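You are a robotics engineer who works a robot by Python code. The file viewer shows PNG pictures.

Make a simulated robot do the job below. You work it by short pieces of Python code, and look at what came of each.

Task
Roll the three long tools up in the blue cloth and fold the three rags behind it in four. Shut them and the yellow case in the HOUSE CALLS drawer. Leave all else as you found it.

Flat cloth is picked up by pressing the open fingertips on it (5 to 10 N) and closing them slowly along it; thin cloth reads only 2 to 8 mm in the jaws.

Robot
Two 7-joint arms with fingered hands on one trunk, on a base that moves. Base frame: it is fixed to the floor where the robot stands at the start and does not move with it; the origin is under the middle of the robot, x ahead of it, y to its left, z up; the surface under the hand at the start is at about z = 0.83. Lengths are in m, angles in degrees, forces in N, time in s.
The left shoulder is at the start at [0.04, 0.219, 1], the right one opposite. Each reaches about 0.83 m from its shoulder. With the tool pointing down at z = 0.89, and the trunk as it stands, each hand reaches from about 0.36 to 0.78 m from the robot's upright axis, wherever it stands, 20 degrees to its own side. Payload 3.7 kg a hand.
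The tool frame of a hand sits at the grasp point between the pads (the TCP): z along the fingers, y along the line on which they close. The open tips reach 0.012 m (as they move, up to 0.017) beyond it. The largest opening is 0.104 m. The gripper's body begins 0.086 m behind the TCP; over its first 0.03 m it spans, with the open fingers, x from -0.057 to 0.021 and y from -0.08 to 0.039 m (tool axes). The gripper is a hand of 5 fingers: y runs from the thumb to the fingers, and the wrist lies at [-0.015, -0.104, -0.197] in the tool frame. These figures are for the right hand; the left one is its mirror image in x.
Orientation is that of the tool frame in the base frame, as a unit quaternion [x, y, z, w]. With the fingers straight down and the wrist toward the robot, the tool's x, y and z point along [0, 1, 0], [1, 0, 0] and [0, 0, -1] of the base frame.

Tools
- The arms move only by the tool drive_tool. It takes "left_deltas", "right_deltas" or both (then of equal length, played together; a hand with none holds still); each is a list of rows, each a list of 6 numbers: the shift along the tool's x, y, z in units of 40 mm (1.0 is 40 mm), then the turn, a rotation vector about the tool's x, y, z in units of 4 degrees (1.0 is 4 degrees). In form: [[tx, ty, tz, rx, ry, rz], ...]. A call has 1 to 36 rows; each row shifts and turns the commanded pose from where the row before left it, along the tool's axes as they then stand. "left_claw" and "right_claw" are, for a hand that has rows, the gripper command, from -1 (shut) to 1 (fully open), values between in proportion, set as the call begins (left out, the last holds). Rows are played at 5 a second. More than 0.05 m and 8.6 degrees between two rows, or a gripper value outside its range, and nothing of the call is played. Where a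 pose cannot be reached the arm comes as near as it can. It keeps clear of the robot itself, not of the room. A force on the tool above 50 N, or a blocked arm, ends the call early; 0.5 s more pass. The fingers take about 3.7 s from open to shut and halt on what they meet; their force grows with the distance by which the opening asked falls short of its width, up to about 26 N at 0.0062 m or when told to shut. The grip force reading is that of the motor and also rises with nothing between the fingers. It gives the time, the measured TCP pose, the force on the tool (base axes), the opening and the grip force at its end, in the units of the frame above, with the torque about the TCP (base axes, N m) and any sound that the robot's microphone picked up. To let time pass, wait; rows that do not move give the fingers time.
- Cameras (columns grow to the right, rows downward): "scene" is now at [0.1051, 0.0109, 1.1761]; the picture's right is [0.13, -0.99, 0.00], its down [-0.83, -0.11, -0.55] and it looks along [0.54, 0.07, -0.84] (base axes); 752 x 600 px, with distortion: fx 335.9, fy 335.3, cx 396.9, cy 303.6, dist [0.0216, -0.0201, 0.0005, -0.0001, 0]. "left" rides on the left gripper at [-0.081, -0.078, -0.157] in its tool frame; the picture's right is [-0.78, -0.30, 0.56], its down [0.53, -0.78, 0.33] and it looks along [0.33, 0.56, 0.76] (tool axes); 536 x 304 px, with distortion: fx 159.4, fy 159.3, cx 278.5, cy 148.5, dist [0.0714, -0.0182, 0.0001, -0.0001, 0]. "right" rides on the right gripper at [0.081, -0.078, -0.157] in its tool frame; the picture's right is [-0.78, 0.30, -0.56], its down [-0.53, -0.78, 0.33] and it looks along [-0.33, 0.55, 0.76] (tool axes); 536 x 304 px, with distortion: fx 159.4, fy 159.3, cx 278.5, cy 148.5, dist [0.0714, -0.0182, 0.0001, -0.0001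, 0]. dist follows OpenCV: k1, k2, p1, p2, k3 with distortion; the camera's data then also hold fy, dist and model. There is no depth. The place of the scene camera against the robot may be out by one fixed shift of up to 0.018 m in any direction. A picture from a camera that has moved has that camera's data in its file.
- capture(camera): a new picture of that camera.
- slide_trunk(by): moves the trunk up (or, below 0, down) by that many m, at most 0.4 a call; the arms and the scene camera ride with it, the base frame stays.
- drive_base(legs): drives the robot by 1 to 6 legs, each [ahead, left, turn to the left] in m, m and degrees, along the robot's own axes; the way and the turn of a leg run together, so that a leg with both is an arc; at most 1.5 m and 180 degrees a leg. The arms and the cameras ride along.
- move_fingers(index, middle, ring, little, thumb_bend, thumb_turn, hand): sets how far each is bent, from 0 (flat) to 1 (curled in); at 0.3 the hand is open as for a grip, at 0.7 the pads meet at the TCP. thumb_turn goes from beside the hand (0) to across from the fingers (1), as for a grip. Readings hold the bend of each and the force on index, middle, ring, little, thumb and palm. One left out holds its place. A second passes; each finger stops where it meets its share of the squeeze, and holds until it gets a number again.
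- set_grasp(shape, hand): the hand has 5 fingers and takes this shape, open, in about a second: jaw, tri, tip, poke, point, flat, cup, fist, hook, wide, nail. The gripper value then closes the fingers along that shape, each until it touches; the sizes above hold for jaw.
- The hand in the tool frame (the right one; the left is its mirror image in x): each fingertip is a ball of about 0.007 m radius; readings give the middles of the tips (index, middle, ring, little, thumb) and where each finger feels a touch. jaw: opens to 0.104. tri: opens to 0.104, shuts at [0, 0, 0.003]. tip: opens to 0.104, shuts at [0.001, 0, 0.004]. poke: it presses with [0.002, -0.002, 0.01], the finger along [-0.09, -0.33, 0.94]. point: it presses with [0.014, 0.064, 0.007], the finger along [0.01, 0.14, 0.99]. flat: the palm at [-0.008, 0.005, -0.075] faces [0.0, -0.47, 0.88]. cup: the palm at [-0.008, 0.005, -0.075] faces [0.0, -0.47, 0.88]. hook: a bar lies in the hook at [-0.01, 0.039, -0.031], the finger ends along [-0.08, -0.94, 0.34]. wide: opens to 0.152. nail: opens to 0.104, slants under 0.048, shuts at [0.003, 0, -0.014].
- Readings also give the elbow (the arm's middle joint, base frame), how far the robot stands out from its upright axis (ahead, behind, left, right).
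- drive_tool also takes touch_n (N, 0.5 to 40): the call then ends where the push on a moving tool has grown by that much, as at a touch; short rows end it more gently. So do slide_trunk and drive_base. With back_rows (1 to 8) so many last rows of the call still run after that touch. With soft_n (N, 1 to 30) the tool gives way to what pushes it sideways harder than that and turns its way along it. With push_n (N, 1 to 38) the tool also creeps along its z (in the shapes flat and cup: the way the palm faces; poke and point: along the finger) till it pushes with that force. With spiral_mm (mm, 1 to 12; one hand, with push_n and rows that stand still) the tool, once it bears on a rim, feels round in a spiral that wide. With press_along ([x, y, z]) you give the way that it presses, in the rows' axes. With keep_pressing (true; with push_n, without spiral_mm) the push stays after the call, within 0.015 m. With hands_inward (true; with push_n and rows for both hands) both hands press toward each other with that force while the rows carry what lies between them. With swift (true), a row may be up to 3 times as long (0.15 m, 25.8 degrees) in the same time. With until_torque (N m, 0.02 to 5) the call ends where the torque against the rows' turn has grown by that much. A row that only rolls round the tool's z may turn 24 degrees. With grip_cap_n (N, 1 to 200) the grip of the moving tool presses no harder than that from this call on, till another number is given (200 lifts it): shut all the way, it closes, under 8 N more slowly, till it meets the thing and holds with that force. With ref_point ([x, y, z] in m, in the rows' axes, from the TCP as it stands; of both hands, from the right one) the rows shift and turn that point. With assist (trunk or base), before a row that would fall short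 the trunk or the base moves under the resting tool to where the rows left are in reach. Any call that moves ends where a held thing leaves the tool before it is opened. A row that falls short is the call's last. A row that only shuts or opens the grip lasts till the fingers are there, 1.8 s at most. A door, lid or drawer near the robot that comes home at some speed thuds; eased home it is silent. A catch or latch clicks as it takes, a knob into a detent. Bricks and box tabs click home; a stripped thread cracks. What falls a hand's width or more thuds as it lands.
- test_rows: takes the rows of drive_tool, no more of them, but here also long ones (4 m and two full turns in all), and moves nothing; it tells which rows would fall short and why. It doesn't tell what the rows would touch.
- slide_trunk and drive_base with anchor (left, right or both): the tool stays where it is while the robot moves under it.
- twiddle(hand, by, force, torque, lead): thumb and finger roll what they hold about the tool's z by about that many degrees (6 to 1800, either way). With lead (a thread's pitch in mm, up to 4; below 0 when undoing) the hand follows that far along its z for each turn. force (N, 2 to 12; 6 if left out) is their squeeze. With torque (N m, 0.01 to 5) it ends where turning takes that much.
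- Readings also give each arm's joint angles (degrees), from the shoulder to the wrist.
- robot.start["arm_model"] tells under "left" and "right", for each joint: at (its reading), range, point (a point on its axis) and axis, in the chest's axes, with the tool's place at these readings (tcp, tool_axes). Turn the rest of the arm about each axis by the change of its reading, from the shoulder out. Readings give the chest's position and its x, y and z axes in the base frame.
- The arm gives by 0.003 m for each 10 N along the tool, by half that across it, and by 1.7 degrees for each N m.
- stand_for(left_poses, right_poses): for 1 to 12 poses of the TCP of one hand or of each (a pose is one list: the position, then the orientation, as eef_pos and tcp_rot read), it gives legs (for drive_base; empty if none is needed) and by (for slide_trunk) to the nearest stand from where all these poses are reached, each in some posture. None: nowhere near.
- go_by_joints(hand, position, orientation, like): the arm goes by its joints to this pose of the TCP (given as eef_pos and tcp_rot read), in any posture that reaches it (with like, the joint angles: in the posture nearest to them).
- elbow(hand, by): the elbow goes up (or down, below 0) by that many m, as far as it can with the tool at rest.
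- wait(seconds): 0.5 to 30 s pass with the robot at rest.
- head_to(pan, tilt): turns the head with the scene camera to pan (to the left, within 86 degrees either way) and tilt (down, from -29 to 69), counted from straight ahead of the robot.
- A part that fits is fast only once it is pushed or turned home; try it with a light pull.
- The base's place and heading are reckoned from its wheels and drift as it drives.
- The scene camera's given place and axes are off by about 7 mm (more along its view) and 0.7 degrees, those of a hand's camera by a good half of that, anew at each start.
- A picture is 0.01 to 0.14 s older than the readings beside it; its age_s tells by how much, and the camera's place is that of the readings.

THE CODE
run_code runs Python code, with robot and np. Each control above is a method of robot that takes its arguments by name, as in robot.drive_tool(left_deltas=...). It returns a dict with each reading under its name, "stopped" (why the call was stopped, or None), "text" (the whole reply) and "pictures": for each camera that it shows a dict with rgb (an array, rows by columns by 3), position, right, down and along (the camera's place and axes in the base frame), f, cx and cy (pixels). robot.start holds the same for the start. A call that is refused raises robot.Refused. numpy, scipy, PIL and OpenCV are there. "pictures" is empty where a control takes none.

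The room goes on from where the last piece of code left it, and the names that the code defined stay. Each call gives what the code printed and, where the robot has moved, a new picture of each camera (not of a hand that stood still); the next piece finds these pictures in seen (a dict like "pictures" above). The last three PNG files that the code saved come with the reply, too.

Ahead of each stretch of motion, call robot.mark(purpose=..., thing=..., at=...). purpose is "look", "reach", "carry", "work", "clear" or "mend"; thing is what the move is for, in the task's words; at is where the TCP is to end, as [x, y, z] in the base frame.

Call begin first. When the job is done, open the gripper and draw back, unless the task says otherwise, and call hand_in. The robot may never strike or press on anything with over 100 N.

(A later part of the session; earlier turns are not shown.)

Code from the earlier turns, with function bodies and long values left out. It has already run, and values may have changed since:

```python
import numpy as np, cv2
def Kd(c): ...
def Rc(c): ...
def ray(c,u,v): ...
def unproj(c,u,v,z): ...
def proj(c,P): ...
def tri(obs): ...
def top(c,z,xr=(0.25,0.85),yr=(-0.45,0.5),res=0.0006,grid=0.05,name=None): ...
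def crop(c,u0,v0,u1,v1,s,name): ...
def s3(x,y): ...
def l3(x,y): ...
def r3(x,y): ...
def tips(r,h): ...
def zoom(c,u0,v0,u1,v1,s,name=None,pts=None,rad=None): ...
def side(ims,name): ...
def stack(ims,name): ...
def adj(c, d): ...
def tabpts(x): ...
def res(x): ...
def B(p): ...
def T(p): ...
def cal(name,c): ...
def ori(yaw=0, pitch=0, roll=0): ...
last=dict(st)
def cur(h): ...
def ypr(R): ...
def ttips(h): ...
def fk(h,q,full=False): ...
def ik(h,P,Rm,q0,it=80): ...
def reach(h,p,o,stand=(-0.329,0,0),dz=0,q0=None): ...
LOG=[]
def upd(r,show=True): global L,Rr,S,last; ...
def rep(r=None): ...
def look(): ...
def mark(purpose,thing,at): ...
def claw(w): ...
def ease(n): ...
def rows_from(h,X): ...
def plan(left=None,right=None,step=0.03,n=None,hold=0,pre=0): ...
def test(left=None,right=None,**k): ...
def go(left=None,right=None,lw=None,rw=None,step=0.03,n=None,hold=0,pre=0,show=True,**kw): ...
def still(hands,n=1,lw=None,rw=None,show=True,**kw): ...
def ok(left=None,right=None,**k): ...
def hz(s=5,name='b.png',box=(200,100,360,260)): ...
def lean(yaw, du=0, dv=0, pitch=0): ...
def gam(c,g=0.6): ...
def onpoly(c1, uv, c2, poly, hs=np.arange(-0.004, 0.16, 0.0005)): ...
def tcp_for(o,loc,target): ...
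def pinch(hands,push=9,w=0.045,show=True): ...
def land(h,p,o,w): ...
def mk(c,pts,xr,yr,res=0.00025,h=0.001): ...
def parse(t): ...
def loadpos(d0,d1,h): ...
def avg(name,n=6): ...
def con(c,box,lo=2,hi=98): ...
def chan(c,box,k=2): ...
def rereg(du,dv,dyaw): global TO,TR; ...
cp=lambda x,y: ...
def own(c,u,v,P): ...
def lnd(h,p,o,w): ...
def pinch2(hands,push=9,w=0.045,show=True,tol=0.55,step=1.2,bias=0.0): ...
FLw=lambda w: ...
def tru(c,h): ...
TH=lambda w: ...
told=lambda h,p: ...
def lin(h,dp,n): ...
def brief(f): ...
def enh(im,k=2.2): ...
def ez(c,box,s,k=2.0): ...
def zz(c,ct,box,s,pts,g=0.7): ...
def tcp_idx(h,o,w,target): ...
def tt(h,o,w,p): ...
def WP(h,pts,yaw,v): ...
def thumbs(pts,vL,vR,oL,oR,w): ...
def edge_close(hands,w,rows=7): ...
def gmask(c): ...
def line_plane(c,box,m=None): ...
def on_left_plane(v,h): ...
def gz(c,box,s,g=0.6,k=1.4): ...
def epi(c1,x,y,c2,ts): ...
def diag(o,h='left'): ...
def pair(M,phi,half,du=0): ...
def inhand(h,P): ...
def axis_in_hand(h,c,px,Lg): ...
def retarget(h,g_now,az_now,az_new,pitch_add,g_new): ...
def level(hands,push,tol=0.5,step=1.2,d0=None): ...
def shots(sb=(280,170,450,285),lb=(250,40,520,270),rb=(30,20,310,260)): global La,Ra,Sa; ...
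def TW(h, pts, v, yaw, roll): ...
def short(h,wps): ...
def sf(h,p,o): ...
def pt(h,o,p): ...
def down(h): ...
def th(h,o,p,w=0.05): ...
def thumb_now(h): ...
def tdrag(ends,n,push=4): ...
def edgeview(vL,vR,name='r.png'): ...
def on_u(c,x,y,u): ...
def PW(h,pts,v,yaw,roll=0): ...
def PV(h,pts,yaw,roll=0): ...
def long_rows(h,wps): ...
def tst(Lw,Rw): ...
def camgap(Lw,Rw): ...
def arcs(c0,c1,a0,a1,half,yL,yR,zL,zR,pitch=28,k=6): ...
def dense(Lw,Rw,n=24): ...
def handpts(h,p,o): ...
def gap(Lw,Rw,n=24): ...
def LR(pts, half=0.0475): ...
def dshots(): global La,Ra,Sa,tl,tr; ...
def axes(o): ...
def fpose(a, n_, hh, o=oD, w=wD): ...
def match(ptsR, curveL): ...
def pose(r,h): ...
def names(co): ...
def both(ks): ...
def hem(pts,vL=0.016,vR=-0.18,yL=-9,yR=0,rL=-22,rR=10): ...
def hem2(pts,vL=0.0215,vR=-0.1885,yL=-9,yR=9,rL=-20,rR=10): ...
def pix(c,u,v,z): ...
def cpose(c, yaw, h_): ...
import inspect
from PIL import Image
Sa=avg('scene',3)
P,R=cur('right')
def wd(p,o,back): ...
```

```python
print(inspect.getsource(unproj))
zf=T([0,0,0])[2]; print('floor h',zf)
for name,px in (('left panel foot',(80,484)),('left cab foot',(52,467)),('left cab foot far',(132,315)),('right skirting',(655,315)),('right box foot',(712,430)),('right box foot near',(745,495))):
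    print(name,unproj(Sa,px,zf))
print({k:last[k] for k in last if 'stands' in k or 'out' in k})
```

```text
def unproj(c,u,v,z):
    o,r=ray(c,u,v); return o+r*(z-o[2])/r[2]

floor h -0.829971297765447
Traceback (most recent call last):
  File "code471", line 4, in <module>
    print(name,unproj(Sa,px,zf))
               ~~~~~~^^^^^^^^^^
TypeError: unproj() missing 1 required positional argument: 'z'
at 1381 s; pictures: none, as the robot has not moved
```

```python
for name,px in (('left panel foot',(80,484)),('left cab foot',(52,467)),('left cab foot far',(132,315)),('right skirting',(655,315)),('right box foot',(712,430)),('right box foot near',(745,495))):
    print(name,unproj(Sa,px[0],px[1],zf))
print([k for k in last])
print(LOG[-1][-700:])
```

```text
left panel foot [-0.1929  1.0319 -0.83  ]
left cab foot [-0.1425  1.1565 -0.83  ]
left cab foot far [ 0.4787  1.1511 -0.83  ]
right skirting [ 0.4768 -1.1922 -0.83  ]
right box foot [-0.0306 -1.1766 -0.83  ]
right box foot near [-0.2456 -1.18   -0.83  ]
['stopped', 'text', 't', 'left_eef_pos', 'left_tcp_rot', 'left_wrist_force', 'left_wrist_torque', 'left_width', 'left_finger_force', 'left_shape', 'left_bend', 'left_finger forces', 'left_fingertips', 'left_joint angles', 'left_elbow', 'right_eef_pos', 'right_tcp_rot', 'right_wrist_force', 'right_wrist_torque', 'right_width', 'right_finger_force', 'right_shape', 'right_bend', 'right_finger forces', 'right_fingertips', 'right_joint angles', 'right_elbow', 'trunk travel left (down, up)', 'robot x, y, heading', 'stands out', 'chest position', 'chest axes', 'head pan, tilt', 'pictures', 'arm_model', 'taken', "left joints allow a turn about the tool's z of", "right joints allow a turn about the tool's z of", 'right_touch', 'stopped in row 8 (right hand)', 'left_mean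 force', 'left_touch', 'right_mean force', 'stopped in row 9 (right hand)', 'left hand out of reach, approached as far as the arm can', 'stopped in row 11 (left hand)', 'stopped in row 5 (right hand)', 'stopped in row 2 (right hand)', 'stopped in row 3 (right hand)', 'stopped in row 11 (right hand)', 'stopped in row 9 (left hand)', 'stopped in row 24 (left hand)', 'stopped in row 10 (left hand)', 'stopped in row 7 (left hand)', 'stopped in row 6 (right hand)', 'stopped in row 15 (left hand)', 'stopped in row 4 (left hand)', 'stopped in row 12 (right hand)', 'stopped in row 6 (left hand)', 'right_still pressing with']
_bend: [0.59, 0.59, 0.59, 0.59, 0.59, 1.0]
right_finger forces: [0.1, 0.1, 0.0, 0.0, 0.0, 0.0]
right_fingertips: [[0.005, 0.0208, 0.0048], [-0.0109, 0.0214, 0.0039], [-0.0281, 0.0213, -0.0004], [-0.0432, 0.024, -0.0117], [0.0003, -0.0214, 0.0037]]
right_joint angles: [32.4, 70.1, -26.8, 140.4, 63.1, -67.6, 36.5]
right_elbow: [-0.096, -0.401, 0.9991]
left joints allow a turn about the tool's z of: [180.0, -160.0]
trunk travel left (down, up): [-0.325, 0.146]
robot x, y, heading: [-0.1232, 0.1266, -9.8]
stands out: [0.45, 0.39, 0.6, 0.59]
chest position: [-0.1237, 0.1261, 1.0875]
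chest axes: [[0.9855, -0.1697, -0.0005], [0.1697, 0.9855, -0.0001], [0.0005, 0.0, 1.0]]
head pan, tilt: [0.0, 54.9]
at 1381 s; pictures: none, as the robot has not moved
```

```python
mark('reach','HOUSE CALLS drawer handle',(-0.246,-0.199,0.075))
r=robot.drive_base(legs=[[-0.16,0,0]]); LOG.append(r['text']); upd(r)
Sa=avg('scene',3)
top(Sa,0,(-0.3,0.55),(-0.45,0.45),res=0.0008,name='s.png')
top(Sa,-0.0765,(-0.32,-0.12),(-0.15,0.15),res=0.0003,grid=0.02,name='s2.png')
```

```text
t1382.7 L [-0.2581  0.2278  0.0954] [-62.5   0.3  -0.2] F [-0.2  1.2  0.3] w 0.1115 g 0.0 ff [0.0, 0.0, 0.0, 0.0, 0.0, 0.0] q [ 78  78 -70 125 104 -63 -17]
 t1382.7 R [-0.2501 -0.2005  0.0751] [25.6  7.8  4.7] F [ 0.  -0.6 -0.6] w 0.0284 g 0.0 ff [0.1, 0.1, 0.1, 0.0, 0.1, 0.0] q [ 32  70 -27 140  63 -68  36]
at 1383 s; pictures: scene, right, left, s.png, s2.png
```

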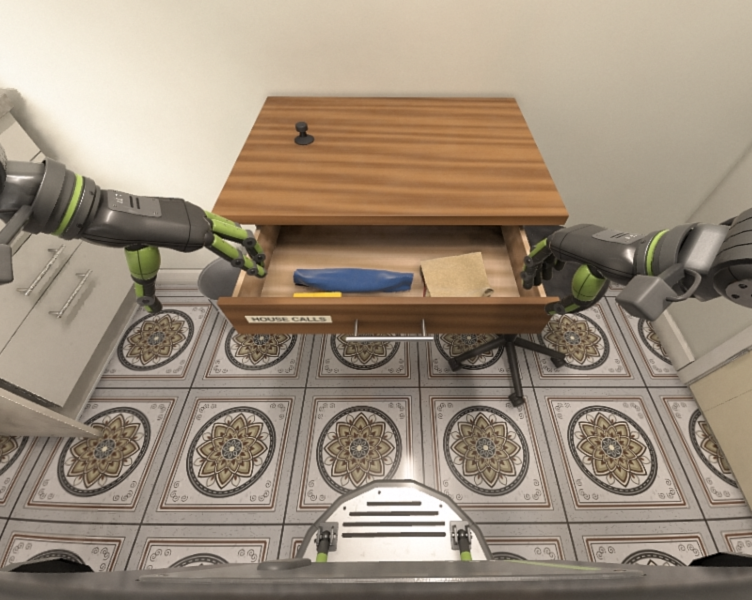

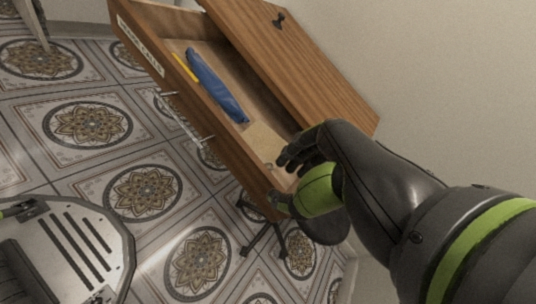

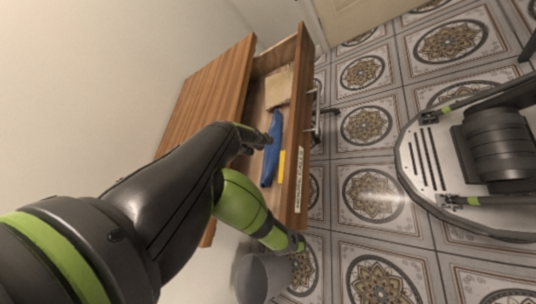

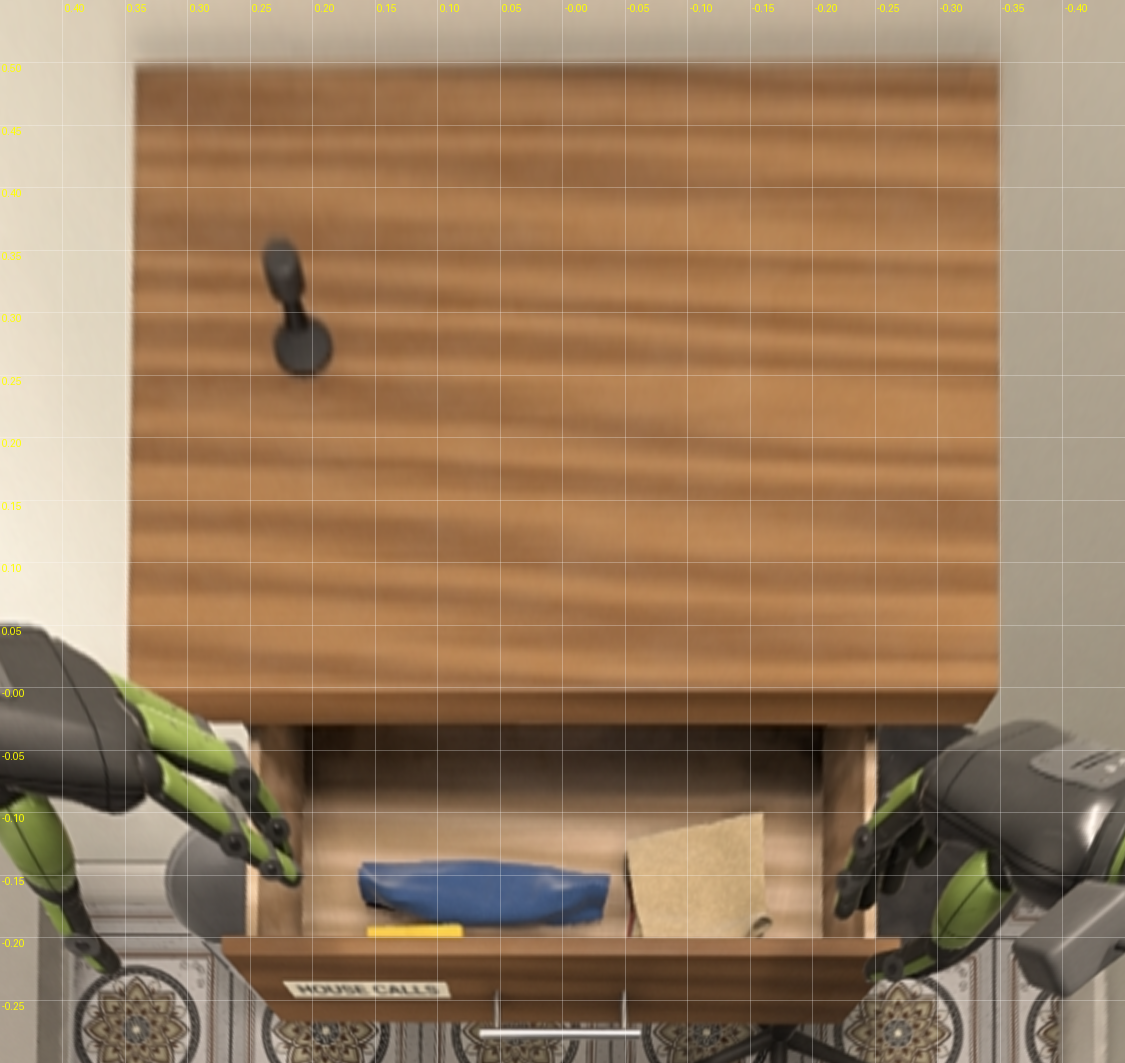

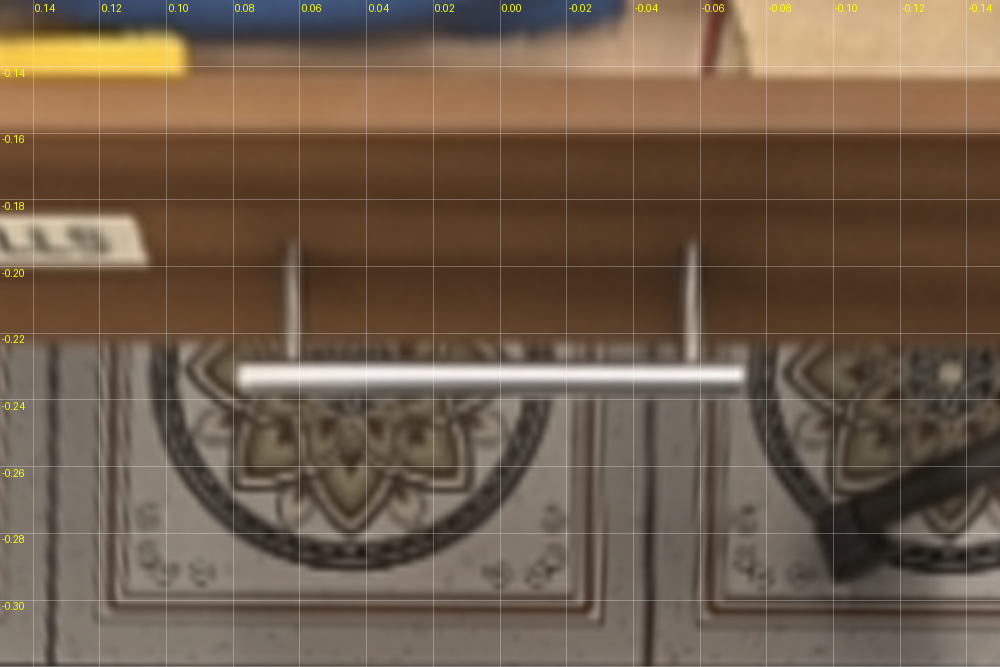

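```python
bar=np.array([-0.233,0.012,-0.0765])
o=(6,38,0); zt=ori(*o).apply([0,0,1])
pg=told('right',bar+0.002*zt)
W=[((-0.256,-0.11,0.035),(20,6,2)),((-0.268,-0.03,-0.012),(12,20,0)),(tuple(pg-0.035*zt),(7,34,0)),(tuple(pg),o)]
print(pg,[wd(p,oo,0.162) for p,oo in W],short('right',W+[(tuple(pg+[0.1,0,0]),o),(tuple(pg+[0.21,0,0]),o)]))
if short('right',W)=='ok':
    mark('reach','HOUSE CALLS drawer handle',pg)
    r=go(None,W,rw=0.037,step=0.03,hold=1)
    print(ttips('right'))
    Image.fromarray(avg('right',2)['rgb']).resize((1608,912),Image.BICUBIC).save('r.png')
```

```text
[-0.2298  0.0121 -0.0731] [0.235, 0.249, 0.313, 0.35] ok
 t1386.3 L [-0.2576  0.2288  0.0947] [-62.5   0.3  -0.3] F [-0.4  1.3  0.2] w 0.1115 g 0.0 ff [0.1, 0.0, 0.0, 0.0, 0.0, 0.1] q [ 78  78 -70 125 104 -63 -17]
 t1386.3 R [-0.2288  0.0119 -0.0729] [ 6.1 38.2 -0.2] F [-0.  -0.4 -0.1] w 0.0365 g 0.0 ff [0.0, 0.0, 0.0, 0.0, 0.0, 0.0] q [ 28  22 -84 119 -44 -85  80]
   right joints allow a turn about the tool's z of : [70.0, -130.0]
[[-0.2063  0.0199 -0.0599]
 [-0.2055  0.0037 -0.0599]
 [-0.2053 -0.0136 -0.057 ]
 [-0.2093 -0.0292 -0.0465]
 [-0.2472  0.0094 -0.0914]]
at 1386 s; pictures: scene, right, r.png
```

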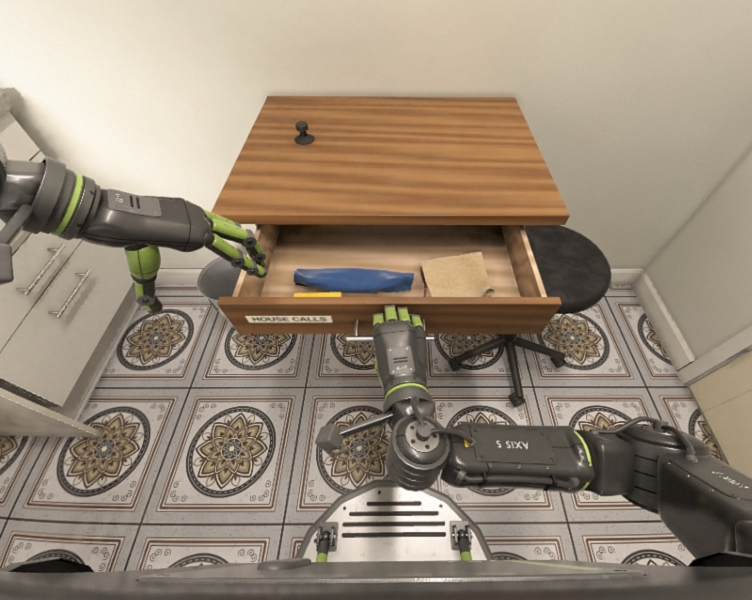

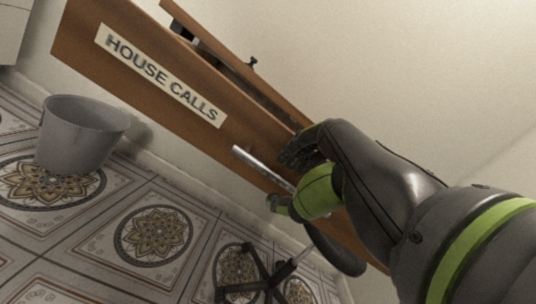

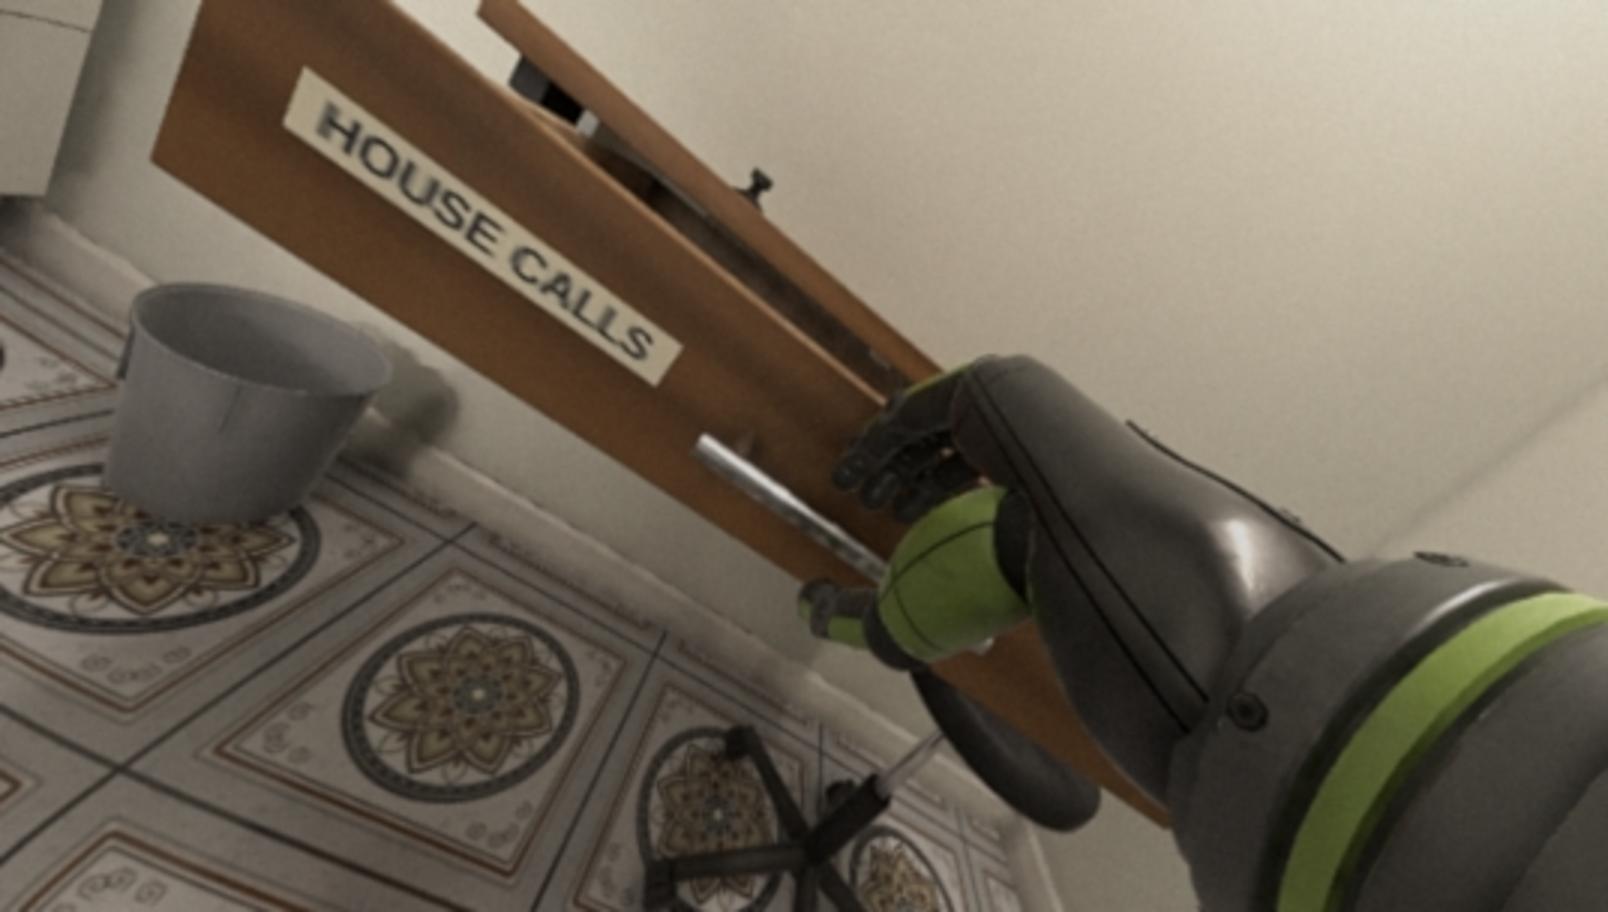

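```python
mark('work','HOUSE CALLS drawer',pg+[0.205,0,0])
r=still(['right'],1,rw=0.0,grip_cap_n=16)
if last['right_width']>0.004:
    P,R=cur('right')
    r=go(None,[(tuple(P+[0.18,0,0]),o)],step=0.018,soft_n=10)
    print(r['text'][-300:])
Sa=avg('scene',3)
Image.fromarray(Sa['rgb'][80:380,180:620]).resize((1320,900),Image.BICUBIC).save('s.png')
```

```text
t1388.4 L [-0.2579  0.2286  0.0948] [-62.5   0.3  -0.3] F [-0.4  1.3  0.2] w 0.1115 g 0.0 ff [0.0, 0.0, 0.1, 0.0, 0.0, 0.1] q [ 78  78 -70 125 104 -63 -17]
 t1388.4 R [-0.2292  0.0117 -0.0718] [ 6.3 38.1 -0.3] F [-0.6 -1.1  2.8] w 0.0027 g 16.2 ff [6.5, 5.7, 3.0, 0.1, 13.3, 0.1] q [ 28  22 -84 119 -44 -85  79]
   left_mean force : [-0.18, 1.37, 0.18]
   right_mean force : [-0.03, -0.54, 0.75]
   right_touch : [[0.0066, 0.0049, 0.006], [-0.01, 0.0032, 0.0048], [-0.0274, 0.0008, 0.0021], None, [0.0, -0.0061, 0.0047]]
   right joints allow a turn about the tool's z of : [70.0, -130.0]
at 1388 s; pictures: scene, right, s.png
```

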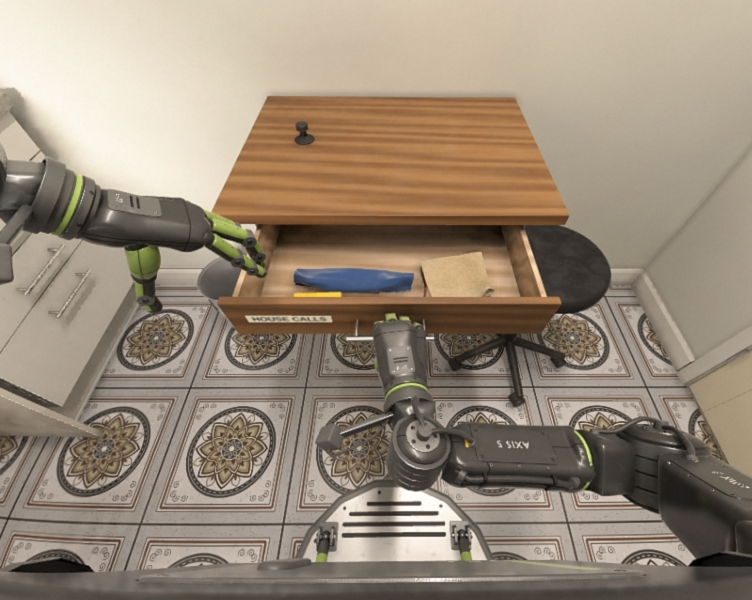

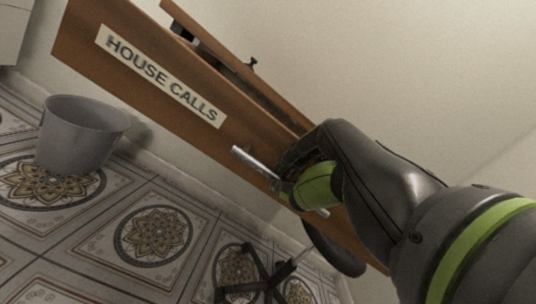

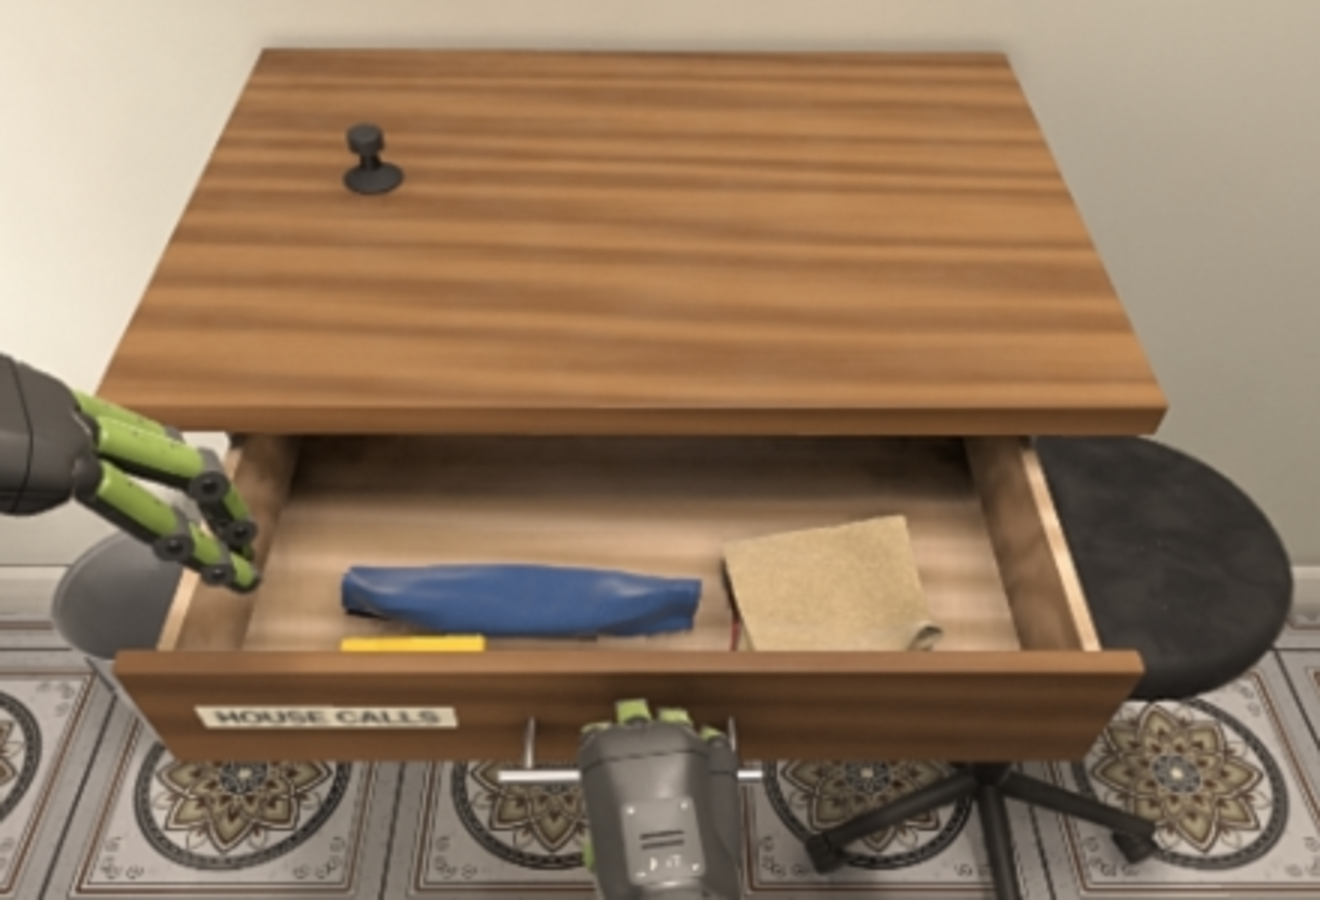

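```python
Sb=avg('scene',10)
Image.fromarray(Sb['rgb'][245:310,280:510]).resize((1610,455),Image.BICUBIC).save('s.png')
I0=Image.open('s0.png').crop((520,620,1060,800)).resize((1620,540),Image.BICUBIC); I0.save('s1.png')
Lb=avg('left',8)
Image.fromarray(Lb['rgb'][40:220,230:330]).resize((700,1260),Image.BICUBIC).rotate(90,expand=True).save('l.png')
```

```text
at 1388 s; pictures: s.png, s1.png, l.png
```

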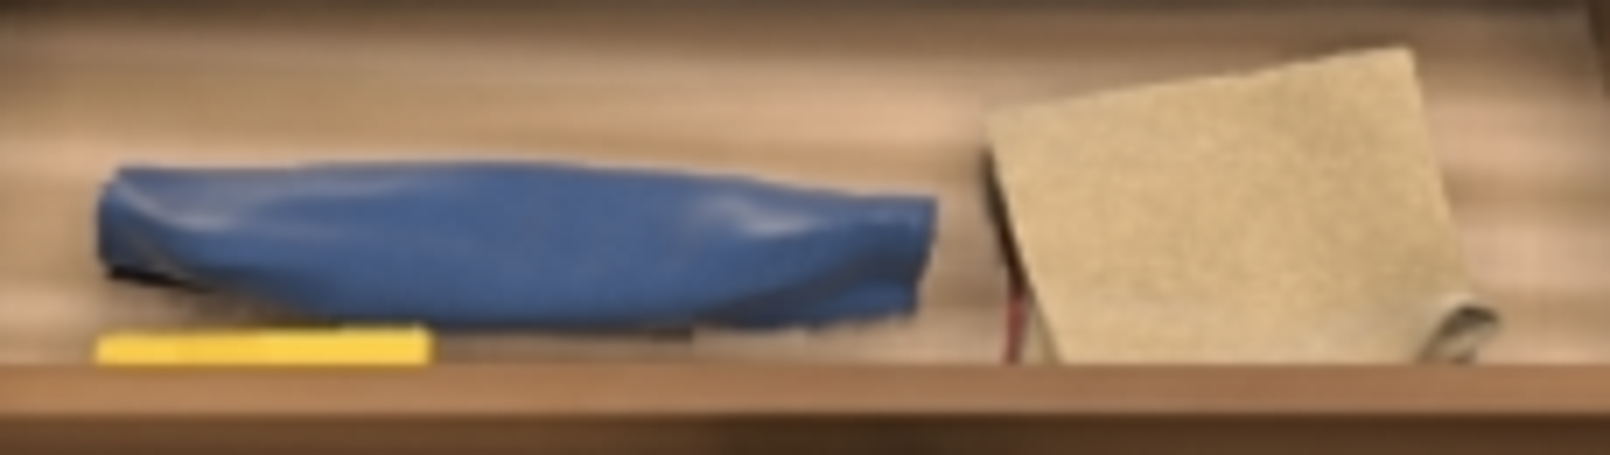

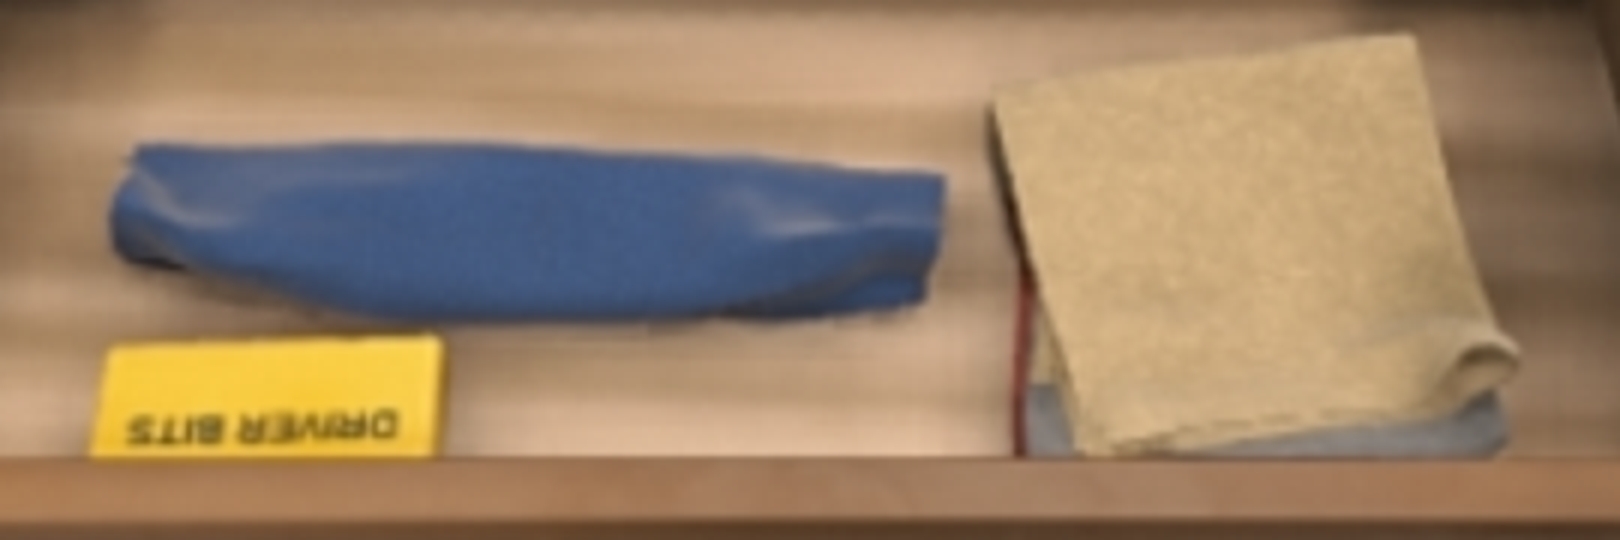

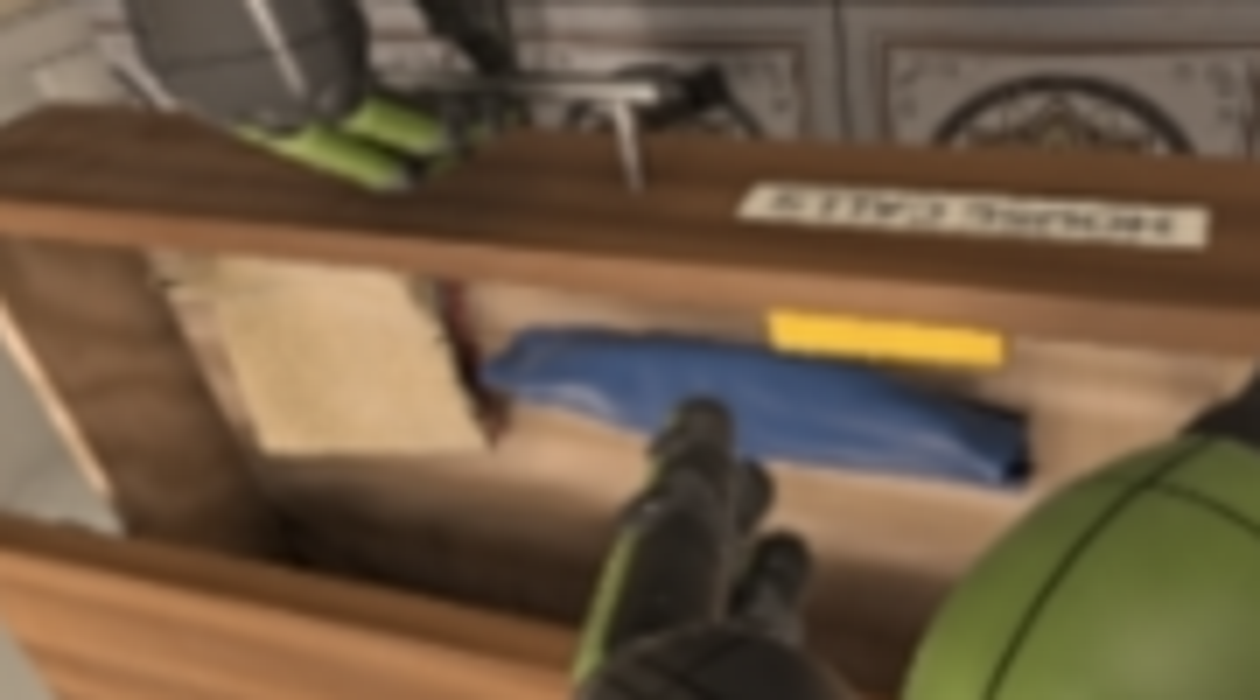

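```python
mark('work','HOUSE CALLS drawer',pg+[0.205,0,0])
P,R=cur('right')
r=go(None,[(tuple(P+[0.18,0,0]),o)],step=0.018,soft_n=10)
Sa=avg('scene',3)
Image.fromarray(Sa['rgb'][80:380,180:620]).resize((1320,900),Image.BICUBIC).save('s.png')
```

```text
t1391.6 L [-0.2579  0.2288  0.0949] [-62.5   0.3  -0.3] F [-0.4  1.1  0.3] w 0.1115 g 0.1 ff [0.1, 0.1, 0.0, 0.1, 0.0, 0.1] q [ 78  78 -70 125 104 -63 -17]
 t1391.6 R [-0.0499  0.0103 -0.0699] [ 5.8 38.3  0.1] F [-3.1 -3.6  6. ] w 0.0024 g 15.5 ff [7.0, 6.1, 4.4, 0.1, 15.6, 0.1] q [ 41  16 -71  91 -29 -62  80]
   right_touch : [[0.006, 0.004, 0.0064], [-0.0099, 0.0027, 0.0055], [-0.0282, 0.0017, 0.0038], None, [-0.0005, -0.0055, 0.0047]]
   right joints allow a turn about the tool's z of : [70.0, -350.0]
at 1392 s; pictures: scene, right, s.png
```

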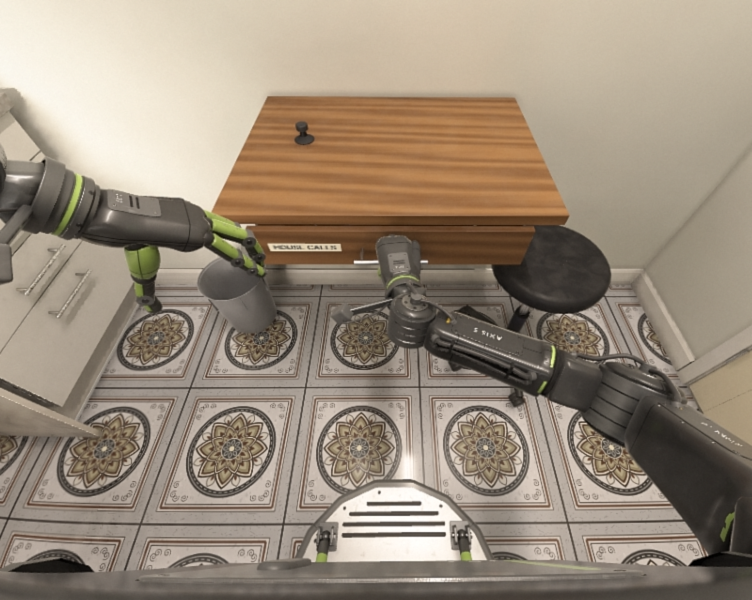

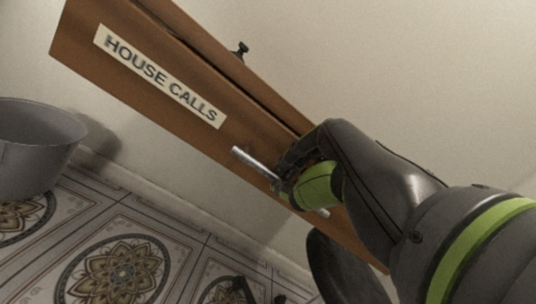

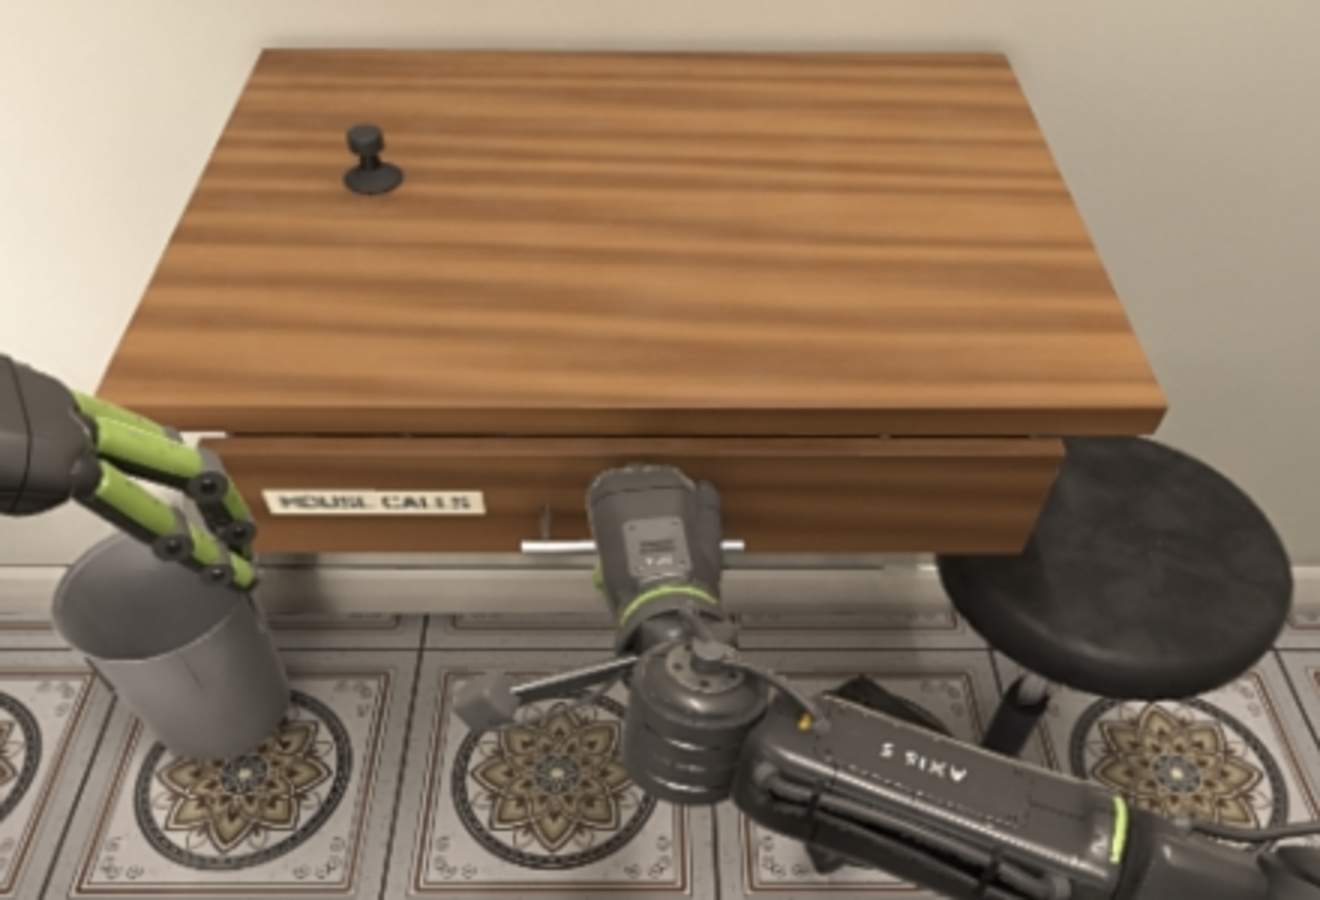

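```python
P,R=cur('right')
mark('work','HOUSE CALLS drawer',P+[0.026,0,0])
d=R.inv().apply(np.array([0.004,0,0.00003]))/0.04
r=robot.drive_tool(right_deltas=[list(d)+[0,0,0]]*9,touch_n=6); LOG.append(r['text']); upd(r)
Sa=avg('scene',3)
Image.fromarray(Sa['rgb'][80:380,180:620]).resize((1320,900),Image.BICUBIC).save('s.png')
Image.fromarray(avg('right',3)['rgb']).resize((1608,912),Image.BICUBIC).save('r.png')
```

```text
STOPPED: stopped in row 9 (right hand): the force on the tool changed by as much as was asked; the commanded pose now lies on the row's line, as far along as the tool got
 t1393.9 L [-0.258   0.2288  0.0949] [-62.5   0.3  -0.3] F [-0.6  1.1  0.3] w 0.1115 g 0.1 ff [0.0, 0.0, 0.0, 0.0, 0.1, 0.0] q [ 78  78 -70 125 104 -63 -17]
 t1393.9 R [-0.0247  0.0102 -0.0687] [ 5.9 38.3  0.3] F [-4.6 -2.5  5.2] w 0.0027 g 4.8 ff [4.7, 4.7, 3.1, 0.1, 13.1, 0.0] q [ 42  14 -69  86 -28 -58  80]
   right_touch : [[0.0057, 0.0029, 0.0054], [-0.0098, 0.0019, 0.0055], [-0.0268, 0.0004, 0.0026], None, [-0.0005, -0.0062, 0.0042]]
   right joints allow a turn about the tool's z of : [70.0, -350.0]
   heard : thud
   stopped in row 9 (right hand) : the force on the tool changed by as much as was asked; the commanded pose now lies on the row's line, as far along as the tool got
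at 1394 s; pictures: scene, right, s.png, r.png
```

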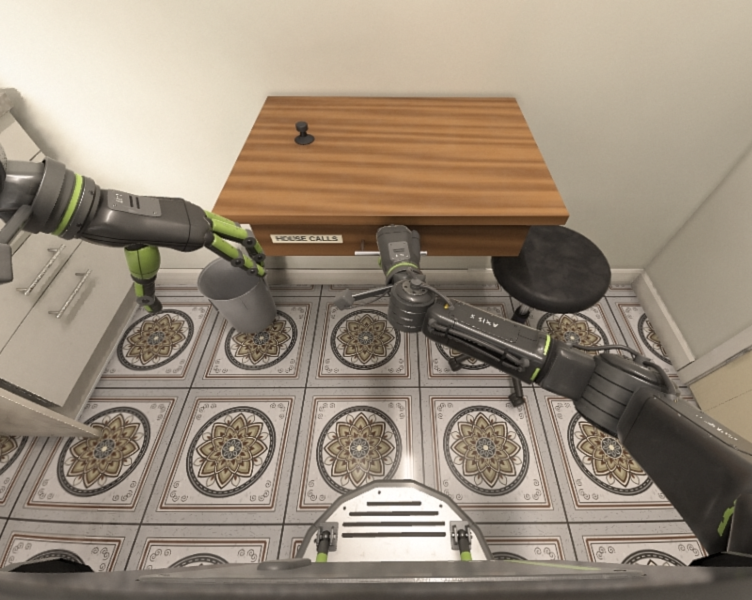

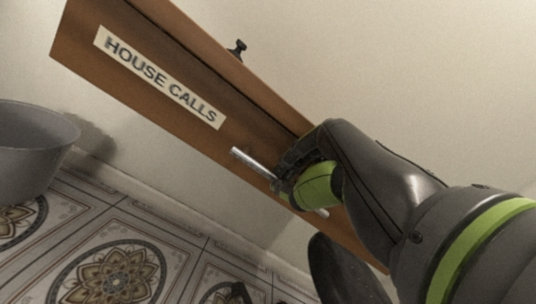

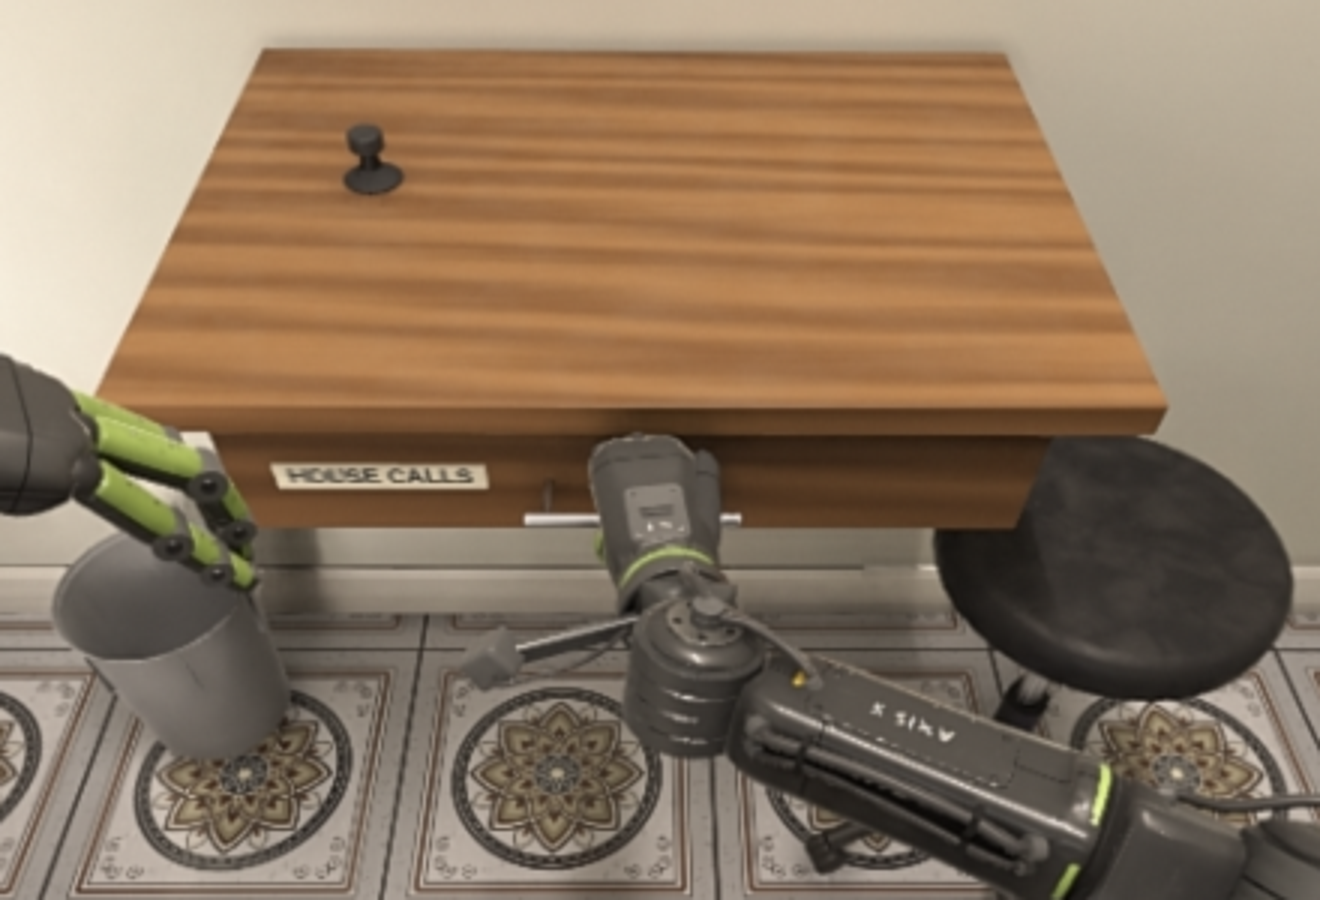

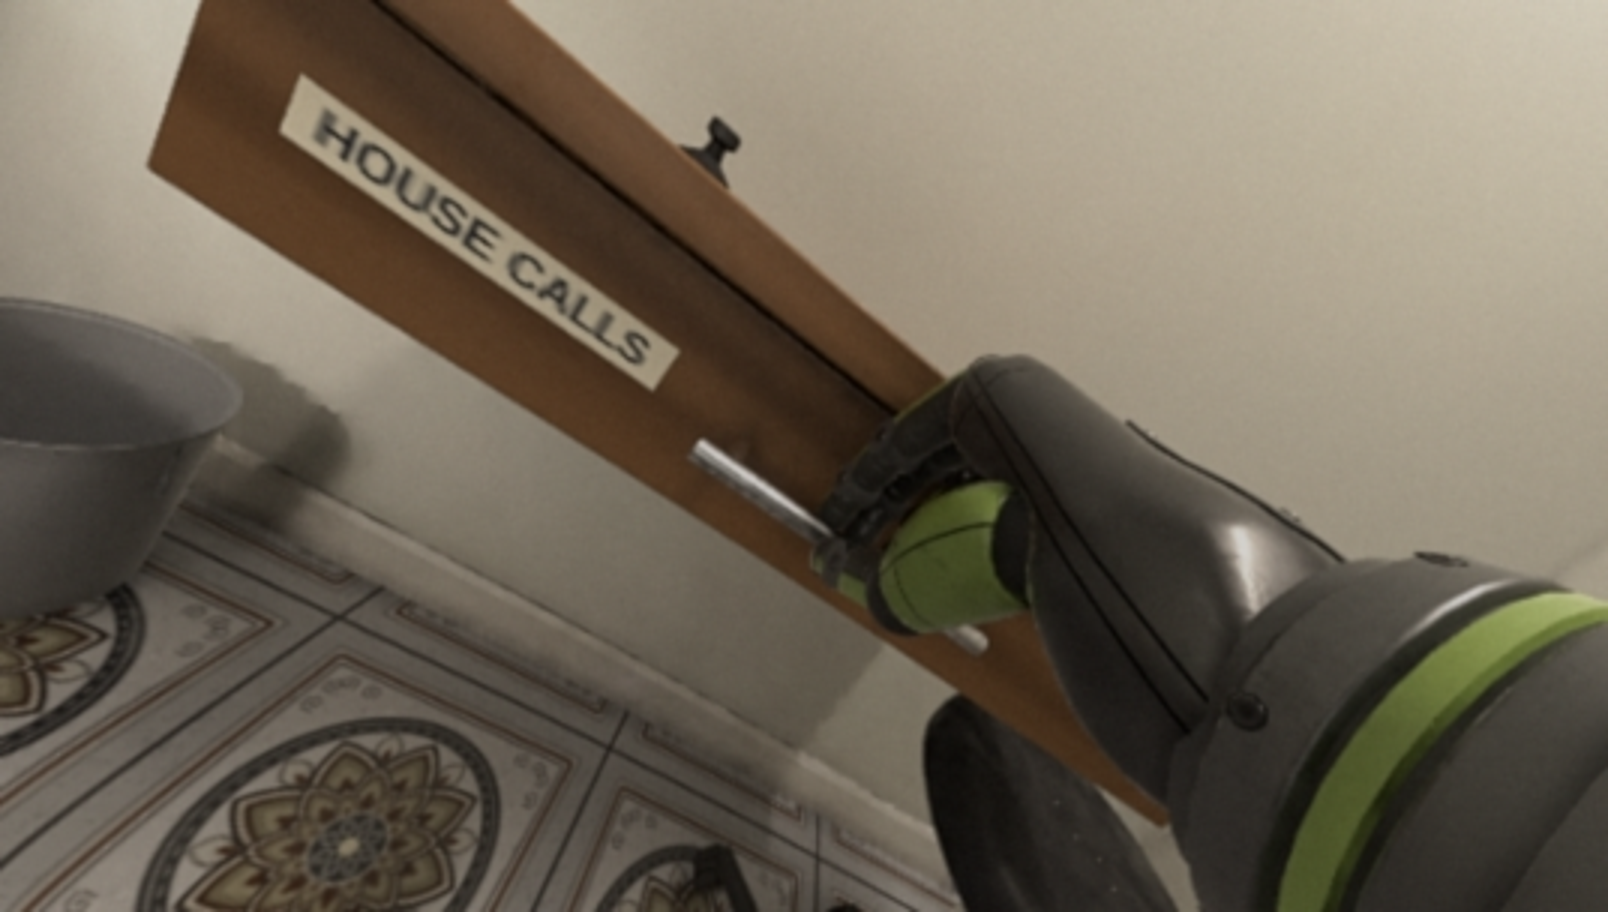

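```python
P,R=cur('right')
end=np.array([-0.21,-0.13,0.03])
mark('clear','HOUSE CALLS drawer handle',end)
W=[(tuple(P-0.035*zt),(7,37,0)),((-0.13,-0.04,-0.005),(12,26,0)),(tuple(end),(20,12,0))]
print(short('right',W),[wd(p,oo,0.162) for p,oo in W])
r=still(['right'],1,rw=0.026,grip_cap_n=200)
r=go(None,W,rw=0.07,step=0.035,hold=1)
Sa=avg('scene',6)
Image.fromarray(Sa['rgb'][80:420,160:640]).resize((1440,1020),Image.BICUBIC).save('s.png')
top(Sa,-0.0765,(-0.12,0.08),(-0.15,0.15),res=0.0003,grid=0.02,name='s2.png')
Image.fromarray(avg('right',3)['rgb']).resize((1608,912),Image.BICUBIC).save('r.png')
```

```text
ok [0.446, 0.343, 0.261]
 t1396.0 L [-0.2572  0.2288  0.0945] [-62.5   0.3  -0.3] F [-0.4  1.1  0.2] w 0.1115 g 0.0 ff [0.0, 0.0, 0.1, 0.0, 0.0, 0.0] q [ 78  78 -69 125 104 -63 -17]
 t1396.0 R [-0.0249  0.0101 -0.0684] [ 5.9 38.1  0.2] F [-0.1 -0.7 -0.2] w 0.0248 g 0.1 ff [0.1, 0.0, 0.0, 0.1, 0.1, 0.0] q [ 42  14 -69  86 -28 -58  80]
   left_mean force : [-0.25, 1.26, 0.24]
   right_mean force : [-0.49, -0.41, 0.64]
   right joints allow a turn about the tool's z of : [70.0, -350.0]
 t1398.7 L [-0.2573  0.2284  0.0947] [-62.5   0.3  -0.3] F [-0.4  1.1  0.2] w 0.1115 g 0.0 ff [0.1, 0.1, 0.0, 0.0, 0.0, 0.1] q [ 78  78 -69 125 104 -63 -17]
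 t1398.7 R [-0.2084 -0.1288  0.0256] [19.7 11.7  0.2] F [ 0.3 -0.7 -0.6] w 0.0716 g 0.1 ff [0.1, 0.0, 0.1, 0.0, 0.1, 0.0] q [ 47  52 -57 137  32 -76  54]
   right joints allow a turn about the tool's z of : [40.0, -240.0]
at 1399 s; pictures: scene, right, s.png, s2.png, r.png
```

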